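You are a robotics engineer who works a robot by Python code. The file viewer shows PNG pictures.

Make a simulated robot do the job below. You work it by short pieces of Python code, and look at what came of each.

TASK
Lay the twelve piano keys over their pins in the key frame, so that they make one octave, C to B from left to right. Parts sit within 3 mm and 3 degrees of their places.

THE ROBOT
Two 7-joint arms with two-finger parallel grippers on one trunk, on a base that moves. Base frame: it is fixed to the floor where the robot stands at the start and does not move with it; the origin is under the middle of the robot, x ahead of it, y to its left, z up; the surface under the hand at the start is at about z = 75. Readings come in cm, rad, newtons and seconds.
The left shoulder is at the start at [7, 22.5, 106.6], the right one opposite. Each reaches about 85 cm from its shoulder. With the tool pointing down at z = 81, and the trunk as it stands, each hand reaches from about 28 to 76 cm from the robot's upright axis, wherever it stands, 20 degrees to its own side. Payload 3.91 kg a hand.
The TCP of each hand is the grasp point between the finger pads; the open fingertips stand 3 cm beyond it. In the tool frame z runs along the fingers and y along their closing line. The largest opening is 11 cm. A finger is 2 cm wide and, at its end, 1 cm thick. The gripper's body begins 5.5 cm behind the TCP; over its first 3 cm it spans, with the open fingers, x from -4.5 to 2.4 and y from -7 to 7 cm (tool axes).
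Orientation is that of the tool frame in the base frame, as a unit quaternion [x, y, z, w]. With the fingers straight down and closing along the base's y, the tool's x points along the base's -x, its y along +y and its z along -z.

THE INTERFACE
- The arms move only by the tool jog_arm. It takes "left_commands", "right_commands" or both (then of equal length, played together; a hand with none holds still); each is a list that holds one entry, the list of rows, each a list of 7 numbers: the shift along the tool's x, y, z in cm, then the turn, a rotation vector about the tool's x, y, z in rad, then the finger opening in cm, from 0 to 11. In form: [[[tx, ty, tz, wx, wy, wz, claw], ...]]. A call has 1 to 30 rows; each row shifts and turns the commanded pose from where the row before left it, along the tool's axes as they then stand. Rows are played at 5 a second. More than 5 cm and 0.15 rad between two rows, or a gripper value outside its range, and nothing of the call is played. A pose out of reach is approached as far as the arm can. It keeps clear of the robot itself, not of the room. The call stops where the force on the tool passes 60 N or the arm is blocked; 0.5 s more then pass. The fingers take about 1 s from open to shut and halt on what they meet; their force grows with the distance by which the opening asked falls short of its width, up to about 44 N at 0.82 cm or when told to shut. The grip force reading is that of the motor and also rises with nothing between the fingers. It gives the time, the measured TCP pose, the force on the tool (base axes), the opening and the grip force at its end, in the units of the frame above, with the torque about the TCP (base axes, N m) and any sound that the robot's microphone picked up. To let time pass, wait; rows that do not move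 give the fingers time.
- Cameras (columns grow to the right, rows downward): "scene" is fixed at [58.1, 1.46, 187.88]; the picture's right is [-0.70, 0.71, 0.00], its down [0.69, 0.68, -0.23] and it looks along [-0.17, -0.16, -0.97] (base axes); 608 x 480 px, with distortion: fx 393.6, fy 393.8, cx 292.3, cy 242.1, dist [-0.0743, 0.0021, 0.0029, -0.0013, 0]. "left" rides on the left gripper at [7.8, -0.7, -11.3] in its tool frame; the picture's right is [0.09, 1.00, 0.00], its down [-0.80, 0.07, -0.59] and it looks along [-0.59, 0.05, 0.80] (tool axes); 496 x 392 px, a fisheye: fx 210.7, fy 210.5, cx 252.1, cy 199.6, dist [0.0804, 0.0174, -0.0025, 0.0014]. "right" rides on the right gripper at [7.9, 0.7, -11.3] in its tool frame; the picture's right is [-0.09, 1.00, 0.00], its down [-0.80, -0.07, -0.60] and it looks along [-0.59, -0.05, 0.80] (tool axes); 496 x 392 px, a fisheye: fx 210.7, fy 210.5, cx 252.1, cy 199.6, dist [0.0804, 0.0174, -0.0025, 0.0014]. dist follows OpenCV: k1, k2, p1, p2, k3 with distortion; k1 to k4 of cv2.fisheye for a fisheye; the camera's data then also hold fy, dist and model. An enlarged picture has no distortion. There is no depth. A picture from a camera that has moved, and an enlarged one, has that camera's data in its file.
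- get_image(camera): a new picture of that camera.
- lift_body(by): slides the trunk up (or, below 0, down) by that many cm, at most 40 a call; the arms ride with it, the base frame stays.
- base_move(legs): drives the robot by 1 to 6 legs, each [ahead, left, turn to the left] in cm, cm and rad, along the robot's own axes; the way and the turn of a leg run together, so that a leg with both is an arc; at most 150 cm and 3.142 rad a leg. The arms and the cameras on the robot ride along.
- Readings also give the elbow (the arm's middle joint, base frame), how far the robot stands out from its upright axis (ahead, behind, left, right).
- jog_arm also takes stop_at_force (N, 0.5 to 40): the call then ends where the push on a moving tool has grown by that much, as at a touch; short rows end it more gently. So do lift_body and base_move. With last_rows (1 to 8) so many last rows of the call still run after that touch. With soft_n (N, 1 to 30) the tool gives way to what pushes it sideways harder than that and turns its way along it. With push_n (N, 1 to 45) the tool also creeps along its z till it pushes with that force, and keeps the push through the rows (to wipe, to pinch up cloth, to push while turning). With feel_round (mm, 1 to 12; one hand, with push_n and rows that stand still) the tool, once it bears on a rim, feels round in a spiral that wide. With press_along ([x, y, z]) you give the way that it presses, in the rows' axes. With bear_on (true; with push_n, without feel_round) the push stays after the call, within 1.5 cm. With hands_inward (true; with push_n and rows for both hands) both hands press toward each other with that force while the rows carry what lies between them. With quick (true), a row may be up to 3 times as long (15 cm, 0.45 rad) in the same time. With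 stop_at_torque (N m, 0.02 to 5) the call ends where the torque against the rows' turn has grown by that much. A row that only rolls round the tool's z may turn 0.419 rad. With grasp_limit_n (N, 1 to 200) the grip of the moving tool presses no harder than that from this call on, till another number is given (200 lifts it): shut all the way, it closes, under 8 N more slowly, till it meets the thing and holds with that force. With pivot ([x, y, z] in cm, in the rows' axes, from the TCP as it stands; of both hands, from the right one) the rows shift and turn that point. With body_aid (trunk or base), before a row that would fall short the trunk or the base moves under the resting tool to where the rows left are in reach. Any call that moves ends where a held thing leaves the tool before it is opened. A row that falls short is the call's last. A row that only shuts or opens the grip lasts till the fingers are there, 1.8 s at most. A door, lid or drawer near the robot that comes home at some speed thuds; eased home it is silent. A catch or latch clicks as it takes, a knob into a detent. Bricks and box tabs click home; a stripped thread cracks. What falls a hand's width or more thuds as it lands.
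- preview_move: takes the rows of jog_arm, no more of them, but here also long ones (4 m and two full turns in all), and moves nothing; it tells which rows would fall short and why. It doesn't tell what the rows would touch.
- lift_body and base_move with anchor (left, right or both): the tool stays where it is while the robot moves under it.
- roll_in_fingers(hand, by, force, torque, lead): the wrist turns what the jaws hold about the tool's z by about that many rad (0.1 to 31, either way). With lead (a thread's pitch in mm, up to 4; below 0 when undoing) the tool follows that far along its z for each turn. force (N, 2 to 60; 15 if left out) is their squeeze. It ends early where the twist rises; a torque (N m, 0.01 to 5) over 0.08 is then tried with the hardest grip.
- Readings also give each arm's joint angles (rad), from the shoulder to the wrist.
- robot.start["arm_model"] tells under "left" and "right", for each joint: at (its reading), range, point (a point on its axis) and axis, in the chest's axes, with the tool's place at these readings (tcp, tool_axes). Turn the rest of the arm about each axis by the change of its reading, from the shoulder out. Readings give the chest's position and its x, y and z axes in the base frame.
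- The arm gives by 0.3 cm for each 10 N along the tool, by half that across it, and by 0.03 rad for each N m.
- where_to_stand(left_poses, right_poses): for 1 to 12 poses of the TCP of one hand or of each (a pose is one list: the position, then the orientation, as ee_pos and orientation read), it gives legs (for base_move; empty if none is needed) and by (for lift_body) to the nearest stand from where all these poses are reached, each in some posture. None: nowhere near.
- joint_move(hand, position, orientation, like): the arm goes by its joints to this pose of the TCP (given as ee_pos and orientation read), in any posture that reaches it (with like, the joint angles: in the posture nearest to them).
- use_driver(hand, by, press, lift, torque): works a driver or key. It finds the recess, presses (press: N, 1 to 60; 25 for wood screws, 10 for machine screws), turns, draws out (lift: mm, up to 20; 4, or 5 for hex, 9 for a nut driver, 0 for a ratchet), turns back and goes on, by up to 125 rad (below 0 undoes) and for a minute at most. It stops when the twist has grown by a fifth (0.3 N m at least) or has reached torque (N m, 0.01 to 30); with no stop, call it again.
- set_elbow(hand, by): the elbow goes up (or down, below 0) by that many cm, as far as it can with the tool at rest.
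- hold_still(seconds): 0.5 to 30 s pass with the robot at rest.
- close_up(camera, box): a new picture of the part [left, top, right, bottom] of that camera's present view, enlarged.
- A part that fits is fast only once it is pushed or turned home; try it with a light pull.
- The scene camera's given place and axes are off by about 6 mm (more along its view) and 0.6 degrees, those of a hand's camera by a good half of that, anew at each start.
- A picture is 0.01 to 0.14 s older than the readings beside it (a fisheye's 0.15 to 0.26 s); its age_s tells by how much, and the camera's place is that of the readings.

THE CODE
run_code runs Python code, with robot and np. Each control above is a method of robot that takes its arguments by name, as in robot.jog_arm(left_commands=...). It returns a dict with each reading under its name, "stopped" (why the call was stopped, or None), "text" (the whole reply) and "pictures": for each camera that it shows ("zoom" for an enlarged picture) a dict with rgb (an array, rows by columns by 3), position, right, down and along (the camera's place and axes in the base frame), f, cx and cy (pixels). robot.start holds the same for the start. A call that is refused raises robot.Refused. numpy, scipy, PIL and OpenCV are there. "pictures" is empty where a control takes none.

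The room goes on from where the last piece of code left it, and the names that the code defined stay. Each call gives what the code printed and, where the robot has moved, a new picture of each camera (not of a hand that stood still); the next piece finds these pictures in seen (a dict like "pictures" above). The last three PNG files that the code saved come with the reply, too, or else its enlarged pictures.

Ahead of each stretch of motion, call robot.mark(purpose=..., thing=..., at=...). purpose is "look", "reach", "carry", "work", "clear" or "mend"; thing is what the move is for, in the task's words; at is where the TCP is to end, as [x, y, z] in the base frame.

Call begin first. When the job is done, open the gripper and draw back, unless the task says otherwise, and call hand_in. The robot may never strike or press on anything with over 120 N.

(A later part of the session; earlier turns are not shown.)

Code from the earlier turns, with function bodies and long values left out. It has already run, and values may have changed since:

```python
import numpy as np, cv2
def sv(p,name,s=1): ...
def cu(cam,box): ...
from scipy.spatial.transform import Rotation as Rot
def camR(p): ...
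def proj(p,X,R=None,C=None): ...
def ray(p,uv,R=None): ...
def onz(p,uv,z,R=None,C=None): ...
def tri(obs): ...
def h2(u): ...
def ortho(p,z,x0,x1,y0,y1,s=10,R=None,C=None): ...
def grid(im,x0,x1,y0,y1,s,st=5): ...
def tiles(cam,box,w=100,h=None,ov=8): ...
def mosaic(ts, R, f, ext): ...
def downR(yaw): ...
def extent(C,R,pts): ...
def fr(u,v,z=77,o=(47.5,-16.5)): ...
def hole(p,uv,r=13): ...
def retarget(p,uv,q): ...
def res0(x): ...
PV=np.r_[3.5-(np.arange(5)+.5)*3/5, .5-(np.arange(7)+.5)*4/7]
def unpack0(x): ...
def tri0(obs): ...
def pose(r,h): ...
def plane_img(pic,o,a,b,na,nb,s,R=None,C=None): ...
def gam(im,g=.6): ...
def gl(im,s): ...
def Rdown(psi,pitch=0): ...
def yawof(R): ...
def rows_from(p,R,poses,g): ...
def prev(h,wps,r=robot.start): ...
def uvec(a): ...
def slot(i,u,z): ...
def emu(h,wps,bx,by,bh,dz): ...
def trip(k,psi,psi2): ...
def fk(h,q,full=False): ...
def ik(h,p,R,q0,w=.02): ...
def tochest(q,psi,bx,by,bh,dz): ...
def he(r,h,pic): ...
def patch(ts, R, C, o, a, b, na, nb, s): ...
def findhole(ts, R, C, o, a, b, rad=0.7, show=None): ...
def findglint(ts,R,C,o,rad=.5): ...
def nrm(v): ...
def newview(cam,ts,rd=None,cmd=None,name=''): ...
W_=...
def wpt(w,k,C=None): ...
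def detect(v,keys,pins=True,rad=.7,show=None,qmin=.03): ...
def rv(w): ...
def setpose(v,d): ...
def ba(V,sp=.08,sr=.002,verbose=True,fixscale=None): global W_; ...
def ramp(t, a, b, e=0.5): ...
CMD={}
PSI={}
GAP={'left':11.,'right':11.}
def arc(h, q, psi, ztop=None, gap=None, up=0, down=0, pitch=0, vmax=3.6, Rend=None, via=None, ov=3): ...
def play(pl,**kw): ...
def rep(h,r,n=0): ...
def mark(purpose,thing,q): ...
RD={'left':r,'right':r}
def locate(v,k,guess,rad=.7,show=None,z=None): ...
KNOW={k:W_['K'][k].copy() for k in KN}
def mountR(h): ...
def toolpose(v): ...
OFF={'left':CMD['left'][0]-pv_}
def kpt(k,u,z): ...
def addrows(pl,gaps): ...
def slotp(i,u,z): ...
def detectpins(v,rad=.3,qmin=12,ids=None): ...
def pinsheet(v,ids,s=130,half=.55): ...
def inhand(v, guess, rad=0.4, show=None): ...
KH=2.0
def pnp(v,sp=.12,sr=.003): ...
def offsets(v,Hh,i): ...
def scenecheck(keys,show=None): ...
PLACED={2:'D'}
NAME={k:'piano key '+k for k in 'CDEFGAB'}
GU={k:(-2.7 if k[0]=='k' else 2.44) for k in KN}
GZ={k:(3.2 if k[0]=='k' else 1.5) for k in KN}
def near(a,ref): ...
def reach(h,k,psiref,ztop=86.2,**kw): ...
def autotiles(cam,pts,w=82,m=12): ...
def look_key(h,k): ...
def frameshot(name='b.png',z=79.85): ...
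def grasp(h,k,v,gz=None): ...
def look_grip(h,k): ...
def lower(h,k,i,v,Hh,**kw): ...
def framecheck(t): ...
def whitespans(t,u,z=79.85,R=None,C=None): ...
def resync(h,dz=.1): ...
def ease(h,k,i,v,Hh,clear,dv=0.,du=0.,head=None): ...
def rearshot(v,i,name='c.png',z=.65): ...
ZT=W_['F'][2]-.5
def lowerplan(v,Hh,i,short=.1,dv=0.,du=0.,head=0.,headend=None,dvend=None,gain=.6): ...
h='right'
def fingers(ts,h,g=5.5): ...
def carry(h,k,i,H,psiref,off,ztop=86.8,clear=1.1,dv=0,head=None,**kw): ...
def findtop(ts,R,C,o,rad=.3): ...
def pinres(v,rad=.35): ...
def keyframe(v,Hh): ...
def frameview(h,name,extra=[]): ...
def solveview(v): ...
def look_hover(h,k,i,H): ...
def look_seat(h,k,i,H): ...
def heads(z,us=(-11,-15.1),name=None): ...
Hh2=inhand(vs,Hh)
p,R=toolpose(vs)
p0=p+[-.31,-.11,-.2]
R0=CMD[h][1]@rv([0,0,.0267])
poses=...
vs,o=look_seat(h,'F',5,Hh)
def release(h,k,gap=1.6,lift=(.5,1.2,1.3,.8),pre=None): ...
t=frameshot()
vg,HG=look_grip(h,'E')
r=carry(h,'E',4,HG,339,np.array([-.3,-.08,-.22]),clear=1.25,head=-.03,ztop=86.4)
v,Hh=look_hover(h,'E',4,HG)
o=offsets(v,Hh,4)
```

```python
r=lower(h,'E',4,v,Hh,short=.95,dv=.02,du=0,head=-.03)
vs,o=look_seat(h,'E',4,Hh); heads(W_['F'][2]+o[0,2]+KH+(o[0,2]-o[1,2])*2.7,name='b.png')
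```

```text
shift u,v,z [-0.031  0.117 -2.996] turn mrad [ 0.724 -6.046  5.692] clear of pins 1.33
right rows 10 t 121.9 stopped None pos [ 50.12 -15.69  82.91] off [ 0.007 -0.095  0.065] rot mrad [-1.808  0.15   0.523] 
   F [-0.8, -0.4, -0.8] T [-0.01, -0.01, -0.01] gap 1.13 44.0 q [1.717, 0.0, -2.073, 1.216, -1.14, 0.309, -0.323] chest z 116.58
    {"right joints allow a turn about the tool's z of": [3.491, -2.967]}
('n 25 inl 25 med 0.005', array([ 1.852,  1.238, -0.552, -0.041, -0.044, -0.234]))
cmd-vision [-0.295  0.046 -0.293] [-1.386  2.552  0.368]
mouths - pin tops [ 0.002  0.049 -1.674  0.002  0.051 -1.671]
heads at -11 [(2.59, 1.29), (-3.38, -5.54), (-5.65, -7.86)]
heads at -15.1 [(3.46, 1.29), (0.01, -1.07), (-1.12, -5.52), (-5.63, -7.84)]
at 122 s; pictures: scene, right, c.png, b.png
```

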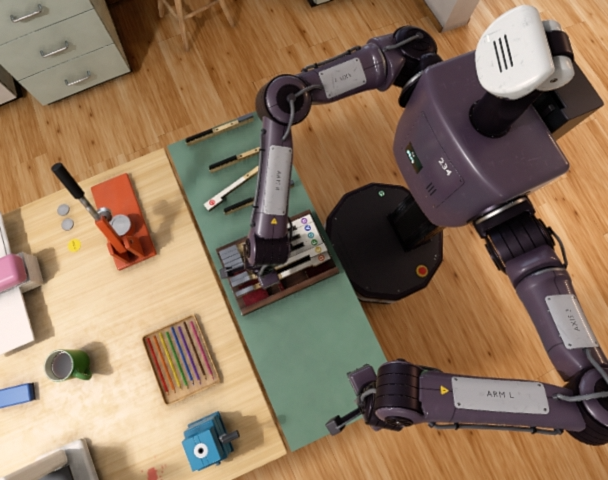

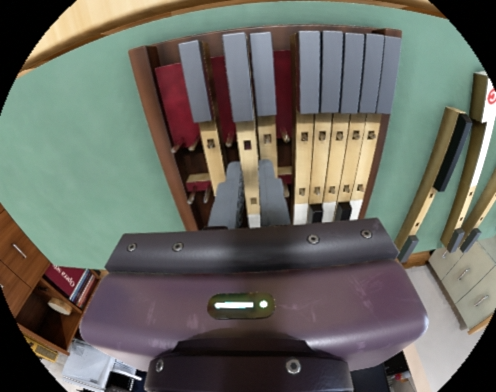

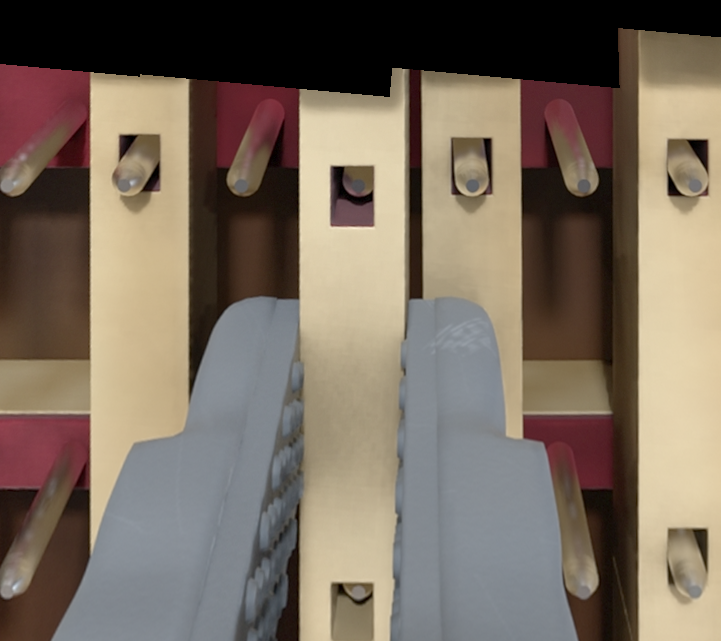

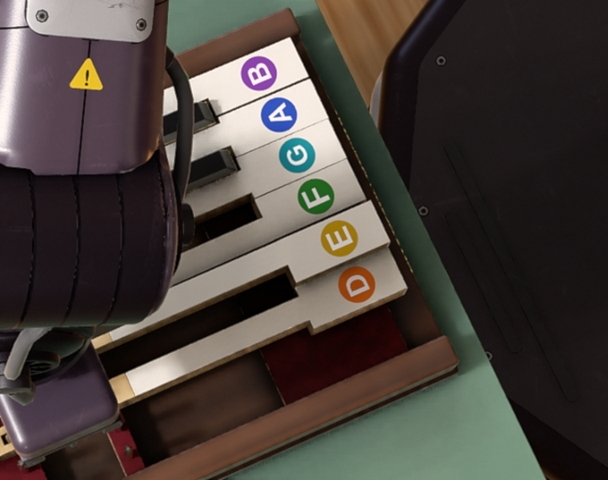

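```python
def nearpi(a,ref): return a+np.pi*np.round((ref-a)/np.pi)
def reach(h,k,psiref,ztop=86.2,**kw):
    q=kpt(k,GU[k],W_['zk']+max(5.0,GZ[k]+2.6))+OFF[h]
    pl=arc(h,q,nearpi(KNOW[k][2],np.radians(psiref)),ztop=ztop,gap=2.7,ov=3,vmax=4.4,**kw)
    mark('reach',NAME[k],q); return play(pl)
def grasp(h,k,v,gz=None):
    p,R=toolpose(v); p0,R0=CMD[h]; Rt=Rdown(nearpi(KNOW[k][2],PSI[h])); dR=Rot.from_matrix(R.T@Rt).as_rotvec()
    dp=kpt(k,GU[k],W_['zk']+(GZ[k] if gz is None else gz))-p
    assert np.linalg.norm(dp[:2])<.7 and np.linalg.norm(dR)<.03,(dp,dR)
    dR[:2]*=.5
    t=np.arange(1,5); poses=[(p0+dp*[a,a,b],R0@rv(dR*a)) for a,b in zip(ramp(t,0,2),ramp(t,0,4))]
    pl=dict(h=h,rows=rows_from(p0,R0,poses,GAP[h]),end=poses[-1],psi=PSI[h]-dR[2],gap=GAP[h])
    mark('reach',NAME[k],pl['end'][0]); return play(addrows(pl,[0]))
PLACED[4]='E'; GZ['C']=1.9
OFF[h]=np.array([-.25,0,-.3])
r=release(h,'E',lift=(.6,1.1,.8))
r=reach(h,'C',353,ztop=86,down=1)
v=look_key(h,'C'); t=frameshot(); framecheck(t)
for u in (-2,-10,-11,-15.1): print(u,whitespans(t,u,z=ZT))
```

```text
right rows 4 t 123.6 stopped None pos [ 50.12 -15.58  85.35] off [0.007 0.015 0.005] rot mrad [-0.21  -2.183  0.519] 
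   F [-0.3, -0.5, -0.1] T [-0.01, -0.01, 0.0] gap 1.63 0.0 q [1.761, 0.014, -2.047, 1.241, -1.176, 0.332, -0.323] chest z 116.58
    {"right joints allow a turn about the tool's z of": [3.491, -2.967]}
right rows 12 t 127.0 stopped None pos [ 31.1  -40.45  81.82] off [ 0.185 -0.174  0.142] rot mrad [-0.122 -1.997  0.159] 
   F [-0.4, 0.3, 0.4] T [-0.01, 0.0, 0.01] gap 2.75 0.0 q [1.813, 0.99, -2.162, 1.876, -1.162, 0.012, -0.97] chest z 116.54
    {"right joints allow a turn about the tool's z of": [4.014, -2.094]}
[('k3', 0), ('k3', 1), ('C', 0), ('C', 1), ('k4', 0), ('k4', 1), ('k5', 0), ('k5', 1)]
('n 8 inl 8 med 0.003', array([ 2.77 ,  0.717, -1.959,  0.137, -0.23 , -0.306]))
{('k3', 0): 0.004, ('k3', 1): 0.003, ('C', 0): 0.004, ('C', 1): 0.004, ('k4', 0): 0.002, ('k4', 1): 0.003, ('k5', 0): 0.003, ('k5', 1): 0.001}
cmd-vision [-0.465  0.253 -0.38 ] [-0.556  1.19  -1.348]
grasp point in tool axes [-0.248 -0.227  3.179]
frame shift u,v [ 0.002 -0.012] 8
-2 [(5.29, 4.07), (2.53, 1.29), (1.09, -0.15), (-1.59, -2.79), (-4.27, -5.43), (-6.95, -8.11)]
-10 [(5.3, 4.08), (2.58, 1.34), (1.04, -0.21), (-1.57, -2.79), (-4.21, -5.38), (-6.86, -8.07)]
-11 [(5.79, 3.58), (3.54, 1.32), (1.02, -1.21), (-1.27, -3.45), (-3.54, -5.71), (-5.86, -8.07)]
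-15.1 [(5.8, 1.35), (0.99, -5.7), (-5.82, -8.05)]
at 127 s; pictures: scene, right, b.png
```

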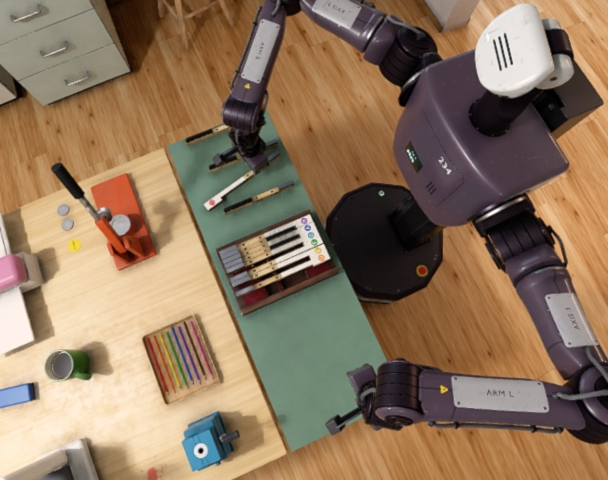

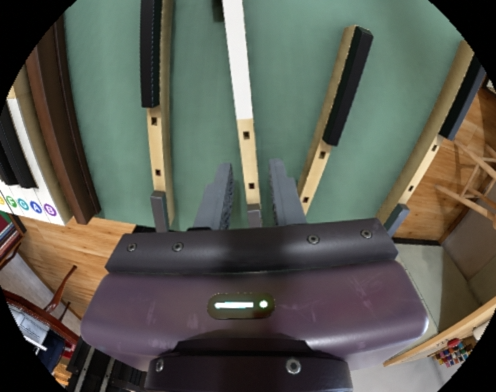

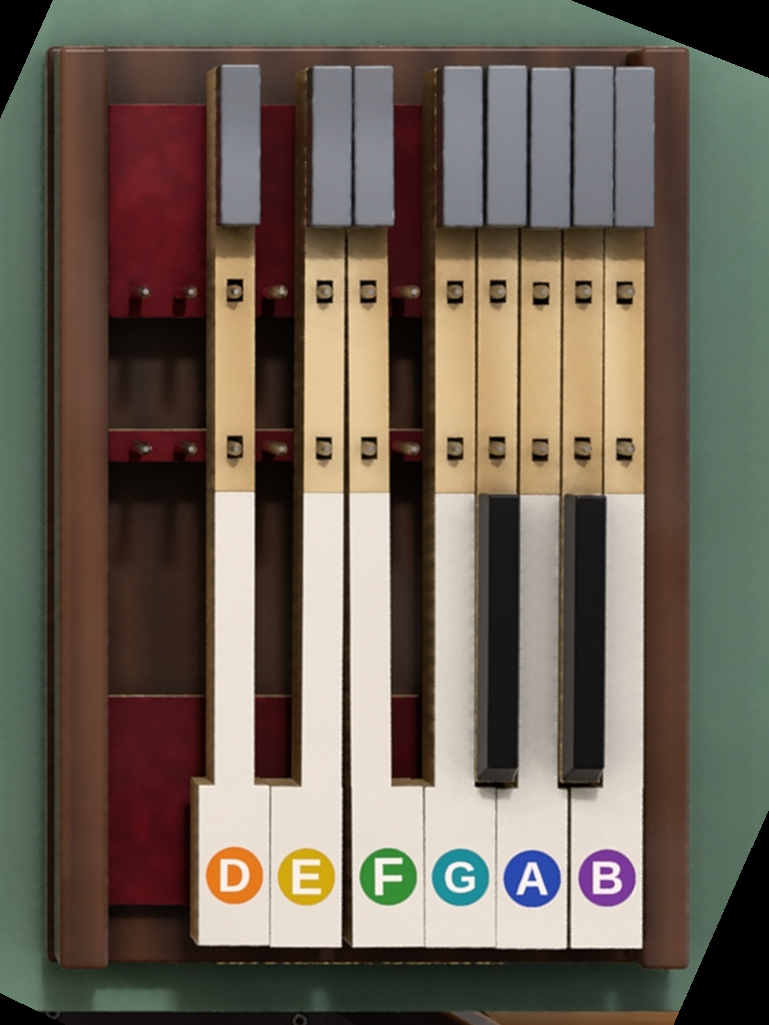

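```python
a=kpt('C',2.44,87); b=slotp(0,2.45,87)
o=prev(h,[(*kpt('C',2.44,78.7),353),(*a,353),(*(a+b)/2,256),(*b,159),(*slotp(0,2.45,81.4),159)],r=RD[h])
assert 'every row' in o['text']
r=grasp(h,'C',v); assert 1.0<r['right_finger_gap']<1.3
vg,HG=look_grip(h,'C'); assert np.abs(HG-[[2.44,0,1.9],[-2.44,0,1.9]]).max()<.35
r=carry(h,'C',0,HG,159,np.array([-.25,0,-.27]),clear=1.25,head=.04)
v,Hh=look_hover(h,'C',0,HG)
o=offsets(v,Hh,0); heads(W_['F'][2]+o[0,2]+KH+(o[0,2]-o[1,2])*2.7,name='b.png')
```

```text
right [(np.float64(31.165163221053586), np.float64(-40.27621652570548), np.float64(78.7), 353), (np.float64(31.165163221053586), np.float64(-40.27621652570548), np.float64(87.0), 353), (np.float64(41.77317291741524), np.float64(-25.31617633239562), np.float64(87.0), 256), (np.float64(52.38118261377689), np.float64(-10.356136139085761), np.float64(87.0), 159), (np.float64(52.38118261377689), np.float64(-10.356136139085761), np.float64(81.4), 159)] 
   every row is in reach
right rows 5 t 128.9 stopped None pos [ 30.9  -40.13  78.61] off [ 0.2   -0.106  0.112] rot mrad [-0.401 -1.401 -1.189] 
   F [-1.4, 0.3, 0.2] T [-0.02, -0.01, -0.03] gap 1.14 43.4 q [1.733, 0.962, -2.176, 1.841, -1.091, -0.033, -0.979] chest z 116.54
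    {"right joints allow a turn about the tool's z of": [4.014, -2.094]}
[('k3', 0), ('k3', 1), ('k4', 0), ('k4', 1), ('k5', 0), ('k5', 1)]
('n 6 inl 6 med 0.004', array([ 3.686,  1.888, -0.135, -0.02 , -0.291, -0.302]))
cmd-vision [-0.523  0.123 -0.349] [-1.712  0.517 -3.155]
scale 0.9990827513650343 [array([0.701, 0.503]), array([0.713, 0.515])]
holes in hand [ 2.396 -0.06   1.857 -2.5   -0.067  1.857]
right rows 29 t 135.6 stopped None pos [ 52.09 -10.36  85.38] off [ 0.009 -0.023  0.189] rot mrad [-0.366 -1.967 -3.591] 
   F [0.2, -0.3, -0.4] T [0.03, -0.04, 0.01] gap 1.14 44.2 q [1.658, -0.145, -1.923, 1.016, -1.297, 0.262, 2.749] chest z 116.67
    {"right joints allow a turn about the tool's z of": [0.349, -2.967]}
('n 20 inl 20 med 0.004', array([ 1.372,  0.249, -2.225,  0.277, -0.041, -0.051]))
cmd-vision [-0.077 -0.238 -0.275] [-1.095  2.569 -2.766]
   hole [ 2.394 -0.06   1.857] 0.28 [0.718 0.499]
   hole [-2.498 -0.047  1.857] 0.39 [0.717 0.507]
slip [-0.002 -0.     0.     0.002  0.021 -0.   ]
mouths - pin tops [-0.254  0.103  1.262 -0.258  0.119  1.249] head v 0.05
heads at -11 [(3.43, 1.98), (1.69, -0.47), (-0.52, -2.65), (-2.68, -4.64), (-8.82, -10.0)]
heads at -15.1 [(8.2, 5.95)]
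at 136 s; pictures: scene, right, a.png, b.png
```

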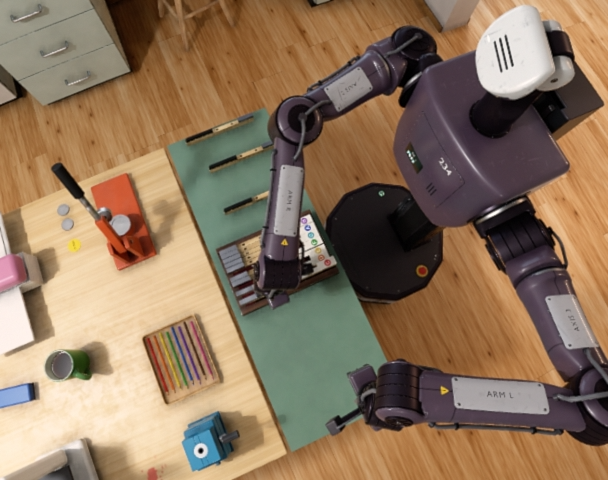

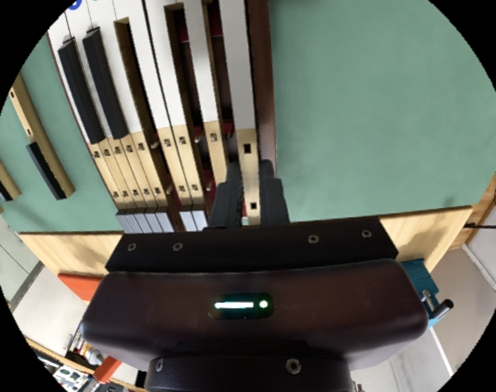

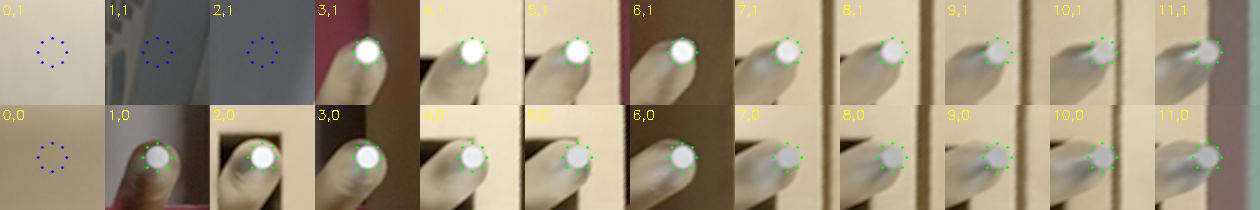

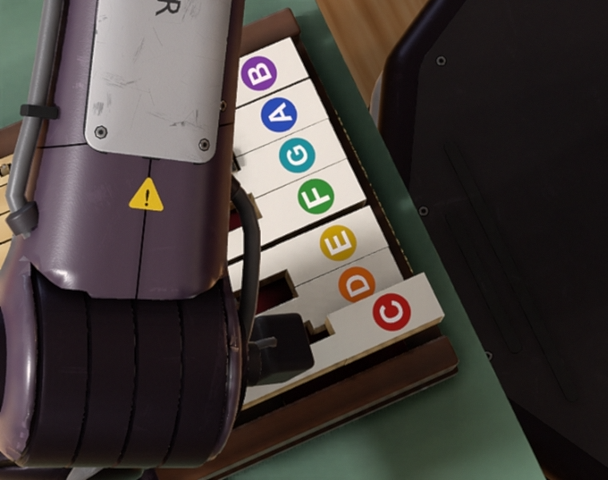

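```python
r=lower(h,'C',0,v,Hh,short=.12,dv=.01,du=0,head=.07,headend=.04)
vs,o=look_seat(h,'C',0,Hh); heads(ZT,name='b.png')
```

```text
shift u,v,z [ 0.251 -0.098 -3.755] turn mrad [ 0.654 -1.59   6.671] clear of pins 1.26
right rows 11 t 138.3 stopped None pos [ 52.39 -10.48  81.52] off [0.11  0.038 0.085] rot mrad [-0.282  3.556 -0.726] 
   F [0.3, 1.2, -0.1] T [0.05, -0.01, 0.04] gap 1.14 44.5 q [1.583, -0.173, -1.96, 0.944, -1.251, 0.234, 2.726] chest z 116.67
    {"right joints allow a turn about the tool's z of": [0.349, -6.283]}
('n 22 inl 22 med 0.004', array([ 0.984,  2.243, -4.102,  0.16 , -0.036, -0.159]))
cmd-vision [-0.047 -0.185 -0.38 ] [-1.856  5.401 -0.401]
mouths - pin tops [-0.018 -0.038 -2.386 -0.022 -0.057 -2.405]
heads at -11 [(4.96, 3.62), (3.49, 1.3), (1.01, -1.22), (-1.28, -3.46), (-3.55, -5.35), (-9.14, -10.0)]
heads at -15.1 [(5.58, 1.32), (0.97, -5.71), (-5.84, -8.07)]
at 138 s; pictures: scene, right, c.png, b.png
```

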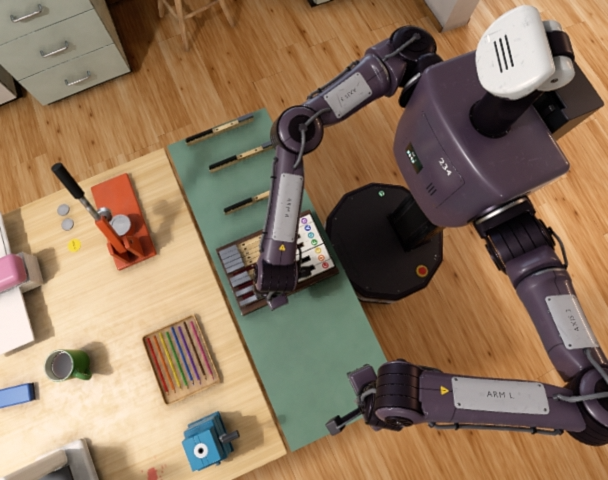

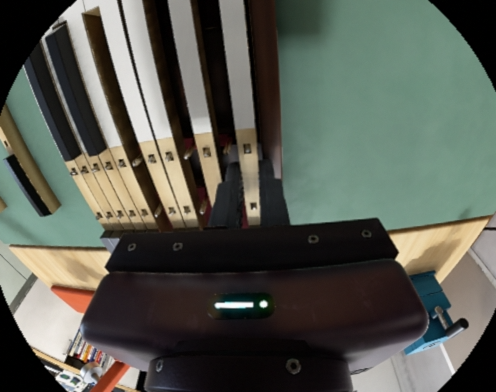

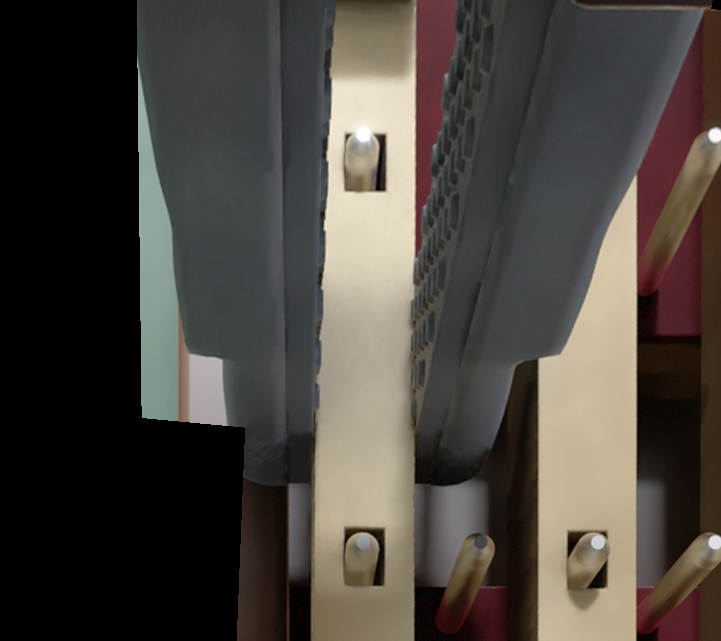

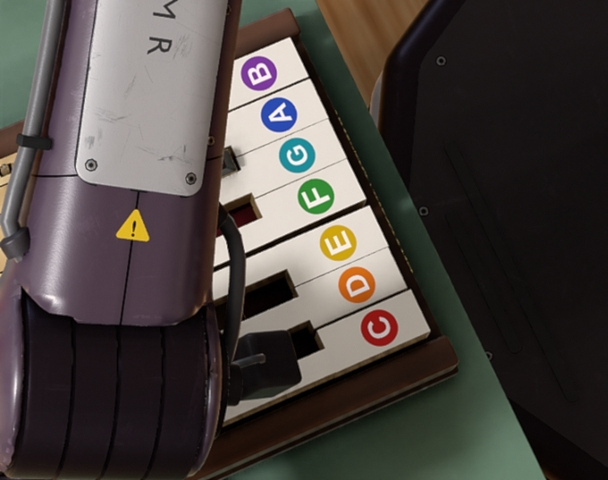

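```python
PLACED[0]='C'
OFF[h]=np.array([-.2,-.2,-.3])
r=release(h,'C',gap=1.65)
r=reach(h,'k3',159,ztop=86,down=1)
v=look_key(h,'k3'); t=frameshot(); framecheck(t)
def slots(t):
    print('pins v',PV[[1,3,6]]*W_['W'])
    for u in (-2,-10,-15.1): print(u,whitespans(t,u,z=ZT))
    for u in (7.5,11.3): print(u,whitespans(t,u,z=ZT+1.17))
slots(t)
```

```text
right rows 5 t 140.2 stopped None pos [ 52.3  -10.64  85.43] off [ 0.02  -0.122  0.195] rot mrad [-0.282  3.556 -0.726] 
   F [0.3, 1.0, -0.3] T [-0.03, -0.01, 0.01] gap 1.64 0.0 q [1.67, -0.152, -1.939, 1.004, -1.293, 0.284, 2.752] chest z 116.53
    {"right joints allow a turn about the tool's z of": [0.349, -2.967]}
right rows 10 t 143.2 stopped None pos [ 38.92 -34.75  82.69] off [ 0.125 -0.118  0.112] rot mrad [ 0.    0.   -0.94] 
   F [-0.3, 0.4, 0.1] T [0.0, -0.02, -0.02] gap 2.72 0.0 q [1.721, 0.7, -2.028, 1.682, -1.199, 0.073, 2.536] chest z 116.62
    {"right joints allow a turn about the tool's z of": [0.524, -5.76]}
[('k3', 0), ('k3', 1), ('k4', 0), ('k4', 1), ('k5', 0), ('k5', 1)]
('n 6 inl 6 med 0.002', array([-0.311,  0.973, -0.536,  0.181,  0.033, -0.055]))
{('k3', 0): 0.002, ('k3', 1): 0.001, ('k4', 0): 0.001, ('k4', 1): 0.003, ('k5', 0): 0.001, ('k5', 1): 0.002}
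cmd-vision [-0.176 -0.022 -0.356] [-0.196 -0.075  0.285]
grasp point in tool axes [0.041 0.174 2.656]
frame shift u,v [ 0.001 -0.018] 6
pins v [ 6.109  3.289 -0.839]
-2 [(8.12, 6.88), (5.29, 4.07), (2.53, 1.29), (1.09, -0.15), (-1.6, -2.79), (-4.27, -5.43), (-6.95, -8.11)]
-10 [(8.14, 6.89), (5.3, 4.08), (2.58, 1.34), (1.04, -0.21), (-1.59, -2.79), (-4.21, -5.38), (-6.86, -8.07)]
-15.1 [(8.18, 5.96), (5.79, 1.35), (0.99, -5.7), (-5.82, -8.05)]
7.5 [(8.06, 6.88), (5.25, 4.08), (2.45, 1.26), (1.12, -0.06), (-1.62, -2.79), (-2.96, -4.15), (-4.32, -5.49), (-5.65, -6.82), (-6.93, -8.11), (-9.23, -10.0)]
11.3 [(8.05, 6.88), (5.24, 4.07), (2.41, 1.24), (1.12, -0.04), (-1.62, -2.79), (-2.98, -4.18), (-4.34, -5.52), (-5.68, -6.84), (-6.93, -8.11), (-9.23, -10.0)]
at 143 s; pictures: scene, right, b.png
```

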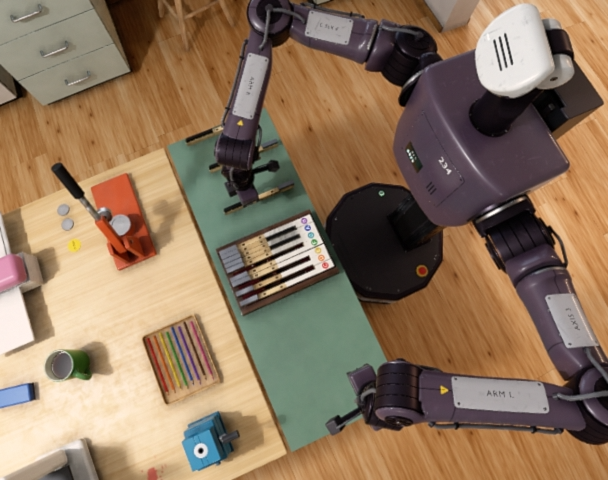

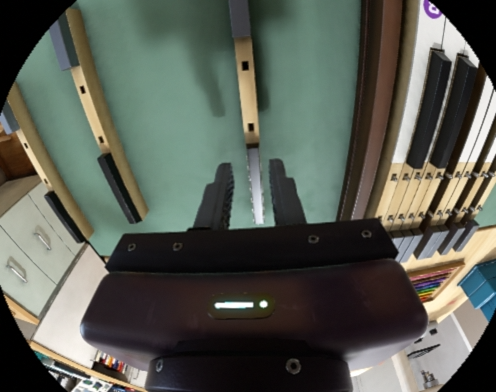

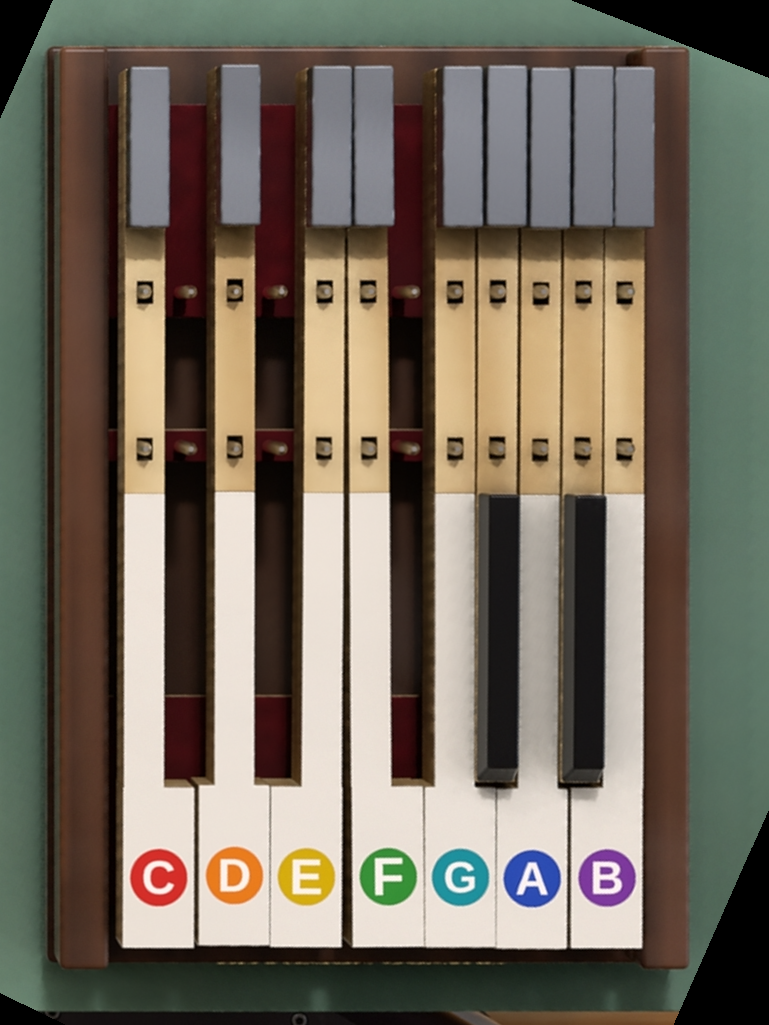

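```python
r=grasp(h,'k3',v,gz=3.33); assert .95<r['right_finger_gap']<1.3
vg,HG=look_grip(h,'k3'); assert np.abs(HG-[[2.55,0,3.3],[7.45,0,3.3]]).max()<.3
r=carry(h,'k3',6,HG,339,np.array([-.24,.0,-.25]),clear=1.3,dv=-.01,head=-.02)
v,Hh=look_hover(h,'k3',6,HG); rearshot(v,6)
```

```text
right rows 5 t 145.0 stopped None pos [ 38.89 -34.43  80.03] off [0.071 0.025 0.078] rot mrad [ 2.23   1.566 -0.655] 
   F [0.1, 0.1, 0.1] T [0.02, 0.01, -0.04] gap 1.07 44.3 q [1.663, 0.679, -2.037, 1.648, -1.157, 0.038, 2.527] chest z 116.62
    {"right joints allow a turn about the tool's z of": [0.524, -5.76]}
[('k4', 0)]
('n 3 inl 3 med 0.004', array([-0.014,  1.131, -1.401,  0.091, -0.002, -0.035]))
cmd-vision [-0.131 -0.102 -0.29 ] [1.095 1.807 0.81 ]
scale 1.0001615347335968 [array([0.702, 0.499]), array([0.708, 0.504])]
holes in hand [ 2.472 -0.053  3.271  7.368 -0.064  3.281]
right rows 28 t 151.5 stopped None pos [ 44.65 -16.46  86.76] off [ 0.096 -0.048  0.08 ] rot mrad [-5.022 -5.174  5.095] 
   F [-1.1, 0.1, -1.6] T [0.04, 0.04, -0.05] gap 1.07 44.4 q [2.019, 0.068, -2.269, 1.62, -0.89, 0.415, -0.033] chest z 116.65
    {"right joints allow a turn about the tool's z of": [3.316, -3.142]}
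('n 22 inl 22 med 0.004', array([ 1.949, -0.57 , -4.837, -0.05 , -0.096, -0.234]))
cmd-vision [-0.328  0.086 -0.311] [-3.193 -0.434  5.16 ]
   hole [ 2.482 -0.059  3.272] 0.19 [0.7   0.502]
   hole [ 7.367 -0.071  3.281] 0.28 [0.708 0.512]
slip [ 0.011 -0.007  0.    -0.    -0.006 -0.   ]
mouths - pin tops [ 0.118 -0.028  1.364  0.107 -0.039  1.353] head v 0.01
at 152 s; pictures: scene, right, a.png, c.png
```

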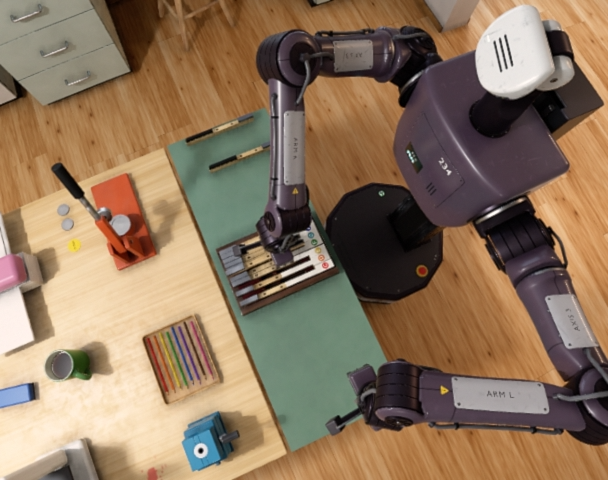

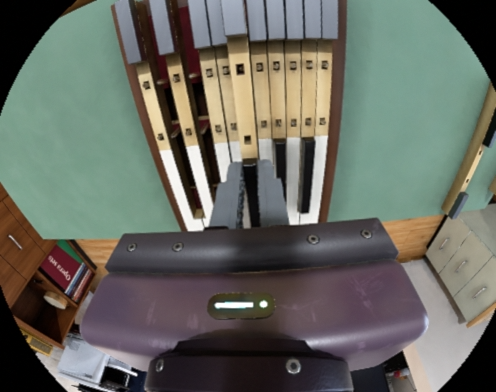

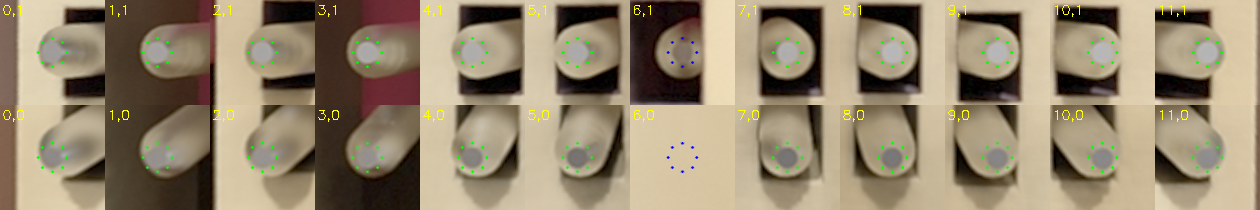

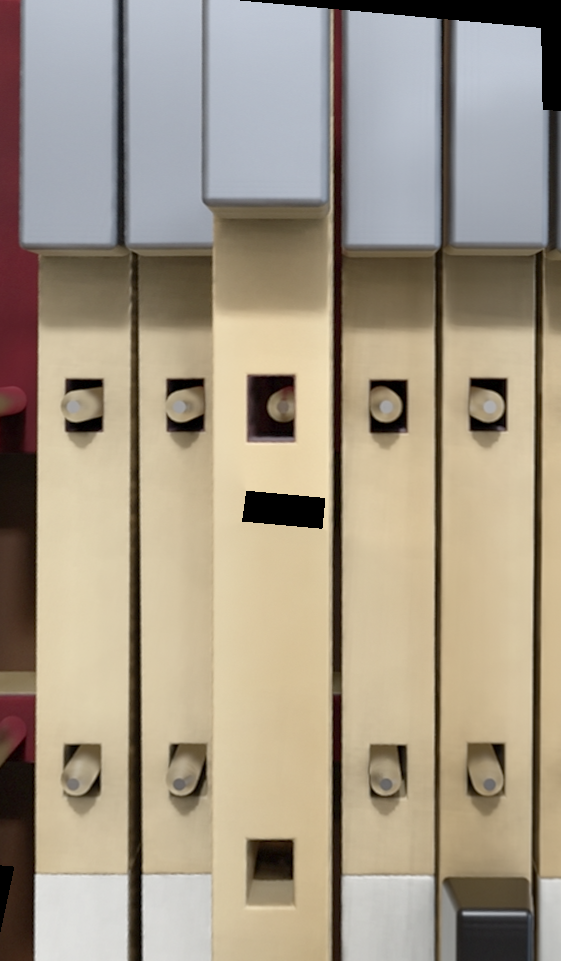

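```python
r=lower(h,'k3',6,v,Hh,short=.22,dv=-.02,du=.07,head=-.055)
vs,o=look_seat(h,'k3',6,Hh); heads(ZT,name='b.png')
```

```text
shift u,v,z [-0.049 -0.017 -3.766] turn mrad [ 1.918  1.367 -4.22 ] clear of pins 1.36
right rows 11 t 154.1 stopped None pos [ 44.43 -16.47  82.98] off [-0.072 -0.06   0.066] rot mrad [ 1.663 -4.059 -2.844] 
   F [1.0, 2.4, -1.3] T [0.07, 0.05, 0.05] gap 1.07 44.5 q [1.892, 0.082, -2.244, 1.573, -0.918, 0.318, -0.093] chest z 116.67
    {"right joints allow a turn about the tool's z of": [3.316, -3.142]}
('n 24 inl 24 med 0.004', array([ 2.929, -0.077, -2.711,  0.117, -0.188, -0.354]))
cmd-vision [-0.193  0.095 -0.367] [1.549 0.205 0.045]
mouths - pin tops [-0.044 -0.044 -2.34  -0.055 -0.009 -2.341]
heads at -11 [(8.16, 5.93), (5.78, 4.33)]
heads at -15.1 [(8.16, 5.93), (5.78, 4.16), (-5.88, -7.8)]
at 154 s; pictures: scene, right, c.png, b.png
```

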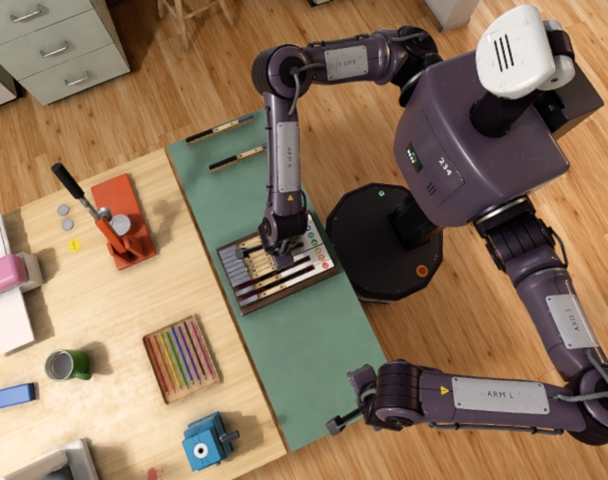

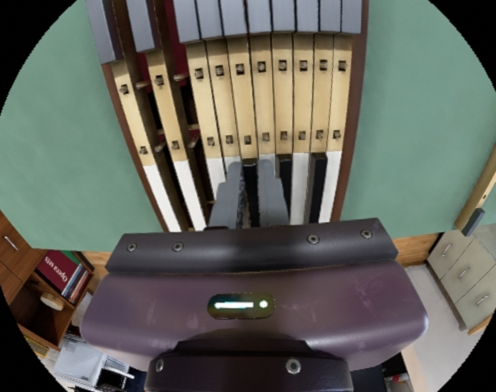

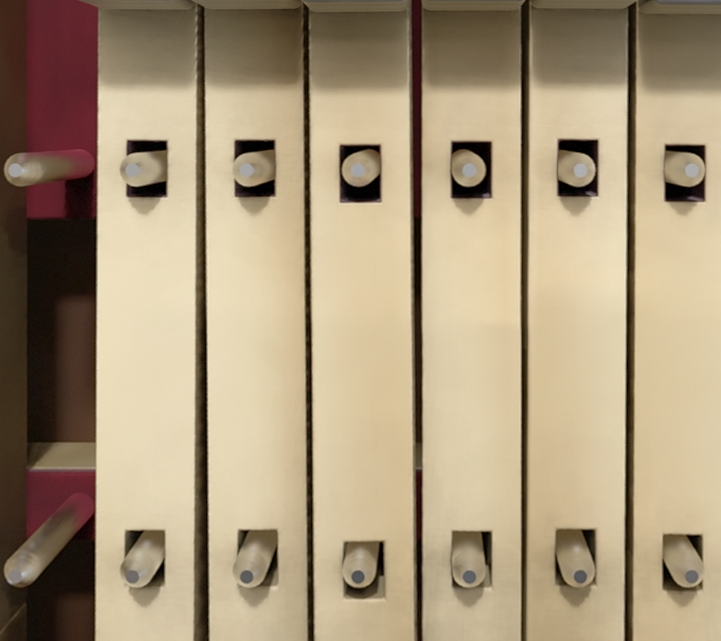

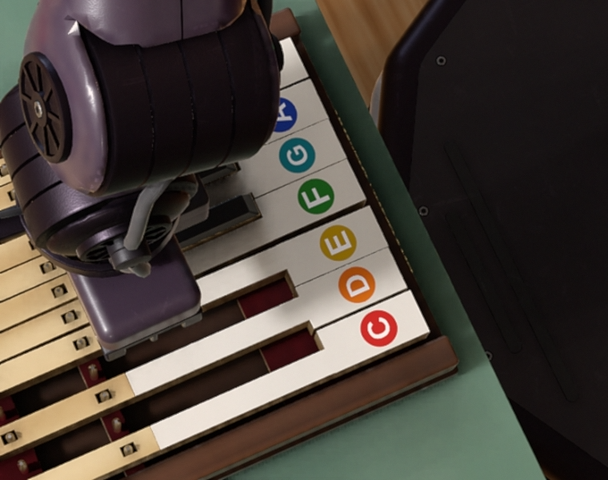

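```python
PLACED[6]='k3'
OFF[h]=np.array([-.2,-.1,-.32])
r=release(h,'k3',gap=1.55,lift=(.6,1.1,.8))
r=reach(h,'k4',159,ztop=86.2)
v=look_key(h,'k4'); t=frameshot(); framecheck(t); slots(t)
```

```text
right rows 4 t 155.8 stopped None pos [ 44.5  -16.46  85.45] off [-0.002 -0.05   0.036] rot mrad [-3.164  2.921 -0.886] 
   F [-0.5, 0.3, 0.5] T [-0.03, 0.0, 0.01] gap 1.56 0.1 q [1.943, 0.098, -2.215, 1.602, -0.953, 0.344, -0.087] chest z 116.67
    {"right joints allow a turn about the tool's z of": [3.316, -3.142]}
right rows 24 t 161.8 stopped None pos [ 32.78 -47.73  82.55] off [-0.052 -0.1   -0.008] rot mrad [ 1.602 -2.333 -3.396] 
   F [0.7, -0.6, -1.1] T [0.03, -0.02, -0.01] gap 2.67 0.1 q [1.787, 1.016, -2.115, 1.651, -1.201, 0.079, 2.183] chest z 116.57
    {"right joints allow a turn about the tool's z of": [0.873, -5.236]}
[('k4', 0), ('k4', 1), ('k5', 0), ('k5', 1)]
('n 4 inl 4 med 0.004', array([ 0.114,  1.732, -1.72 ,  0.174, -0.   , -0.088]))
{('k4', 0): 0.005, ('k4', 1): 0.003, ('k5', 0): 0.004, ('k5', 1): 0.002}
cmd-vision [-0.086 -0.092 -0.393] [ 2.092 -2.529 -4.177]
grasp point in tool axes [-0.097  0.053  2.674]
frame shift u,v [-0.001 -0.018] 4
pins v [ 6.109  3.289 -0.839]
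-2 [(8.12, 6.88), (5.29, 4.07), (2.53, 1.29), (1.09, -0.13), (-1.62, -2.78), (-4.27, -5.43), (-6.95, -8.11)]
-10 [(8.14, 6.89), (5.3, 4.08), (2.58, 1.35), (1.04, -0.2), (-1.69, -2.79), (-4.22, -5.39), (-6.86, -8.07)]
-15.1 [(8.18, 5.96), (5.79, 1.35), (0.99, -1.23), (-1.29, -5.72), (-5.82, -8.05)]
7.5 [(8.06, 6.88), (5.25, 4.08), (2.45, 1.27), (1.12, -0.06), (-0.19, -1.37), (-1.61, -2.79), (-2.96, -4.14), (-4.31, -5.49), (-5.65, -6.82), (-6.93, -8.09), (-9.23, -10.0)]
11.3 [(8.05, 6.88), (5.24, 4.07), (2.41, 1.24), (1.12, -0.04), (-0.14, -1.31), (-1.59, -2.77), (-2.98, -4.16), (-4.32, -5.49), (-5.68, -6.84), (-6.93, -8.11), (-9.23, -10.0)]
at 162 s; pictures: scene, right, b.png
```

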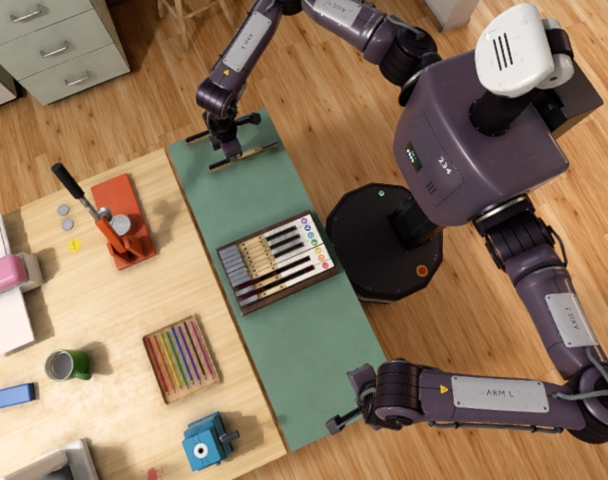

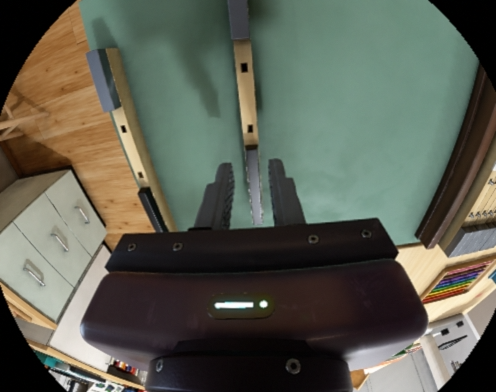

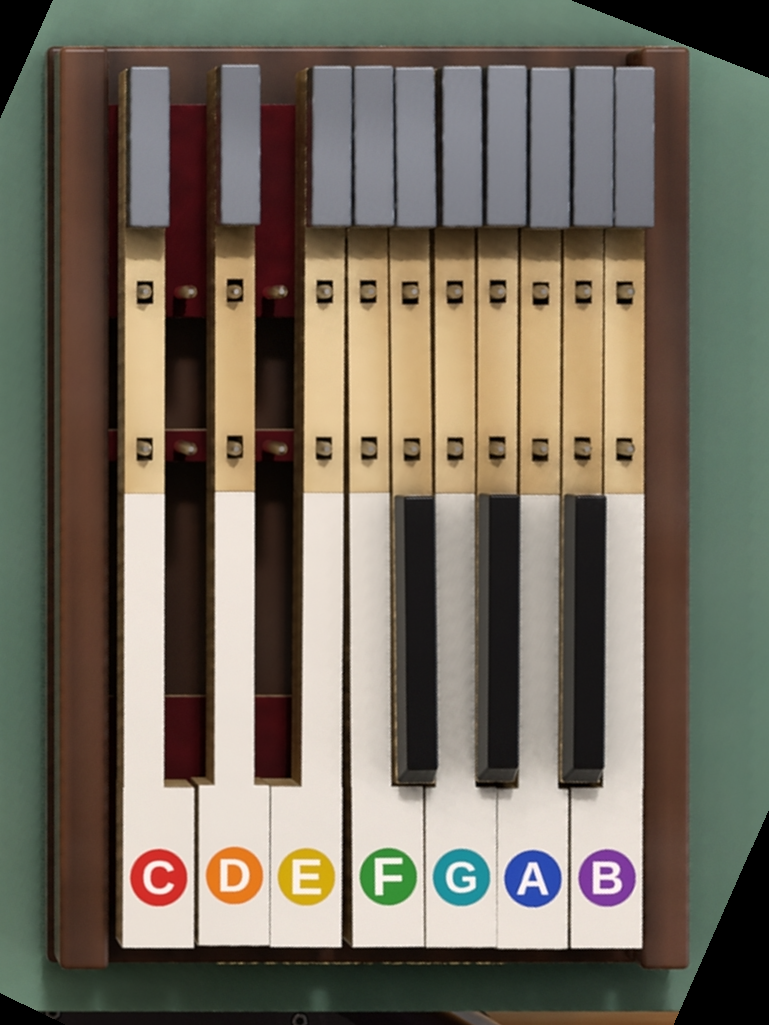

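```python
r=grasp(h,'k4',v,gz=3.33); assert .95<r['right_finger_gap']<1.3
vg,HG=look_grip(h,'k4'); assert np.abs(HG-[[2.55,0,3.3],[7.45,0,3.3]]).max()<.3
r=carry(h,'k4',3,HG,339,np.array([-.2,.03,-.3]),clear=1.3,dv=0,head=.02)
v,Hh=look_hover(h,'k4',3,HG); rearshot(v,3)
```

```text
right rows 5 t 163.6 stopped None pos [ 33.07 -47.61  79.99] off [0.124 0.012 0.075] rot mrad [ 5.343 -0.041  0.296] 
   F [0.7, -0.7, 0.6] T [0.01, 0.03, 0.04] gap 1.08 43.8 q [1.721, 0.988, -2.117, 1.607, -1.147, 0.063, 2.185] chest z 116.57
    {"right joints allow a turn about the tool's z of": [0.873, -5.236]}
[('k5', 0), ('k5', 1)]
('n 4 inl 4 med 0.010', array([-1.044,  2.287, -1.602,  0.105,  0.062,  0.004]))
cmd-vision [-0.286 -0.105 -0.349] [ 3.724 -1.114  0.766]
scale 1.001267625724822 [array([0.697, 0.503]), array([0.705, 0.505])]
holes in hand [ 2.725 -0.077  3.305  7.62  -0.121  3.306]
right rows 28 t 170.1 stopped None pos [ 45.83 -12.37  86.78] off [-0.007  0.056  0.121] rot mrad [-3.568  2.696  3.424] 
   F [-0.6, -0.4, -0.7] T [0.02, 0.04, 0.01] gap 1.08 43.6 q [1.944, -0.012, -2.169, 1.517, -0.988, 0.396, -0.037] chest z 116.48
    {"right joints allow a turn about the tool's z of": [3.316, -3.316]}
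('n 22 inl 22 med 0.005', array([ 1.423,  2.349, -2.873,  0.021, -0.227, -0.149]))
cmd-vision [-0.251 -0.037 -0.276] [-4.313  6.055  2.68 ]
   hole [ 2.731 -0.068  3.305] 0.2 [0.702 0.502]
   hole [ 7.624 -0.095  3.306] 0.3 [0.703 0.512]
slip [0.007 0.009 0.    0.004 0.026 0.   ]
mouths - pin tops [0.063 0.115 1.293 0.06  0.124 1.322] head v 0.09
at 170 s; pictures: scene, right, a.png, c.png
```

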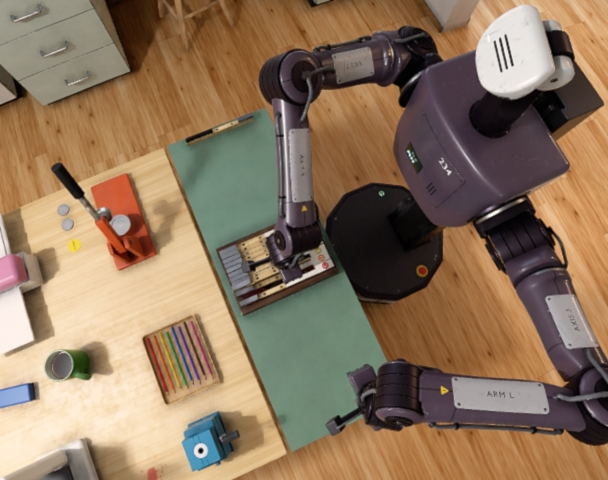

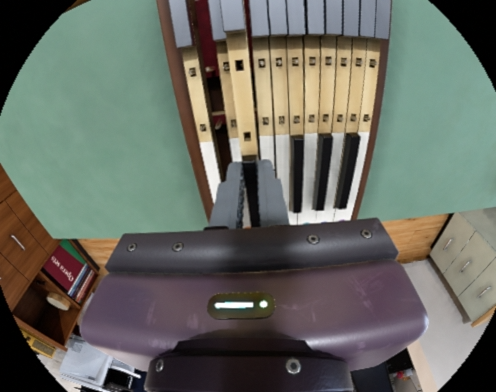

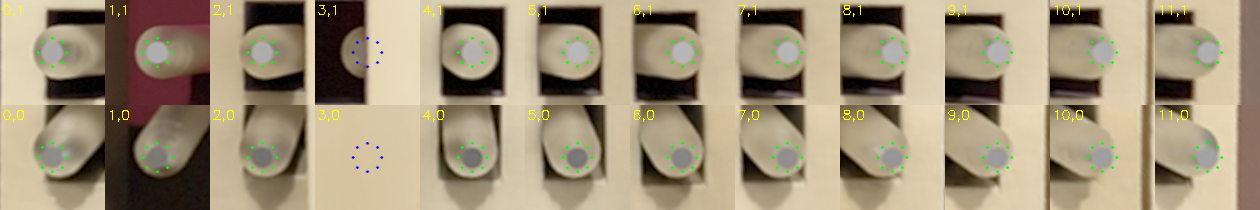

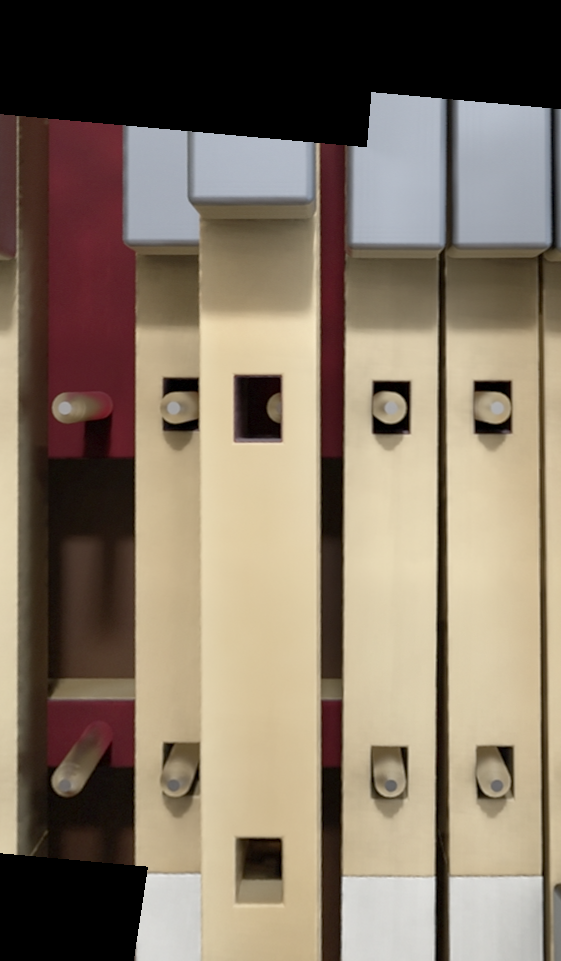

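```python
r=lower(h,'k4',3,v,Hh,short=.2,dv=0.0,du=.09,head=.06)
vs,o=look_seat(h,'k4',3,Hh); heads(ZT,name='b.png')
```

```text
shift u,v,z [ 0.047 -0.107 -3.709] turn mrad [ 2.573 -3.537  5.115] clear of pins 1.31
right rows 11 t 172.7 stopped None pos [ 45.79 -12.59  83.16] off [-0.053 -0.047  0.211] rot mrad [ 3.324  2.427 -5.633] 
   F [0.6, 2.4, -0.3] T [0.06, -0.02, 0.07] gap 1.08 43.7 q [1.866, -0.021, -2.204, 1.482, -0.944, 0.344, -0.052] chest z 116.48
    {"right joints allow a turn about the tool's z of": [3.316, -3.142]}
('n 24 inl 24 med 0.005', array([ 0.777,  1.311, -2.248,  0.011, -0.016, -0.146]))
cmd-vision [-0.184  0.057 -0.451] [ 4.19   4.984 -4.9  ]
mouths - pin tops [ 0.057 -0.038 -2.253  0.053 -0.017 -2.247]
heads at -11 [(8.16, 5.93), (5.78, 3.58), (3.5, 1.96)]
heads at -15.1 [(8.18, 5.93), (5.79, 1.32), (0.97, -1.24)]
at 173 s; pictures: scene, right, c.png, b.png
```

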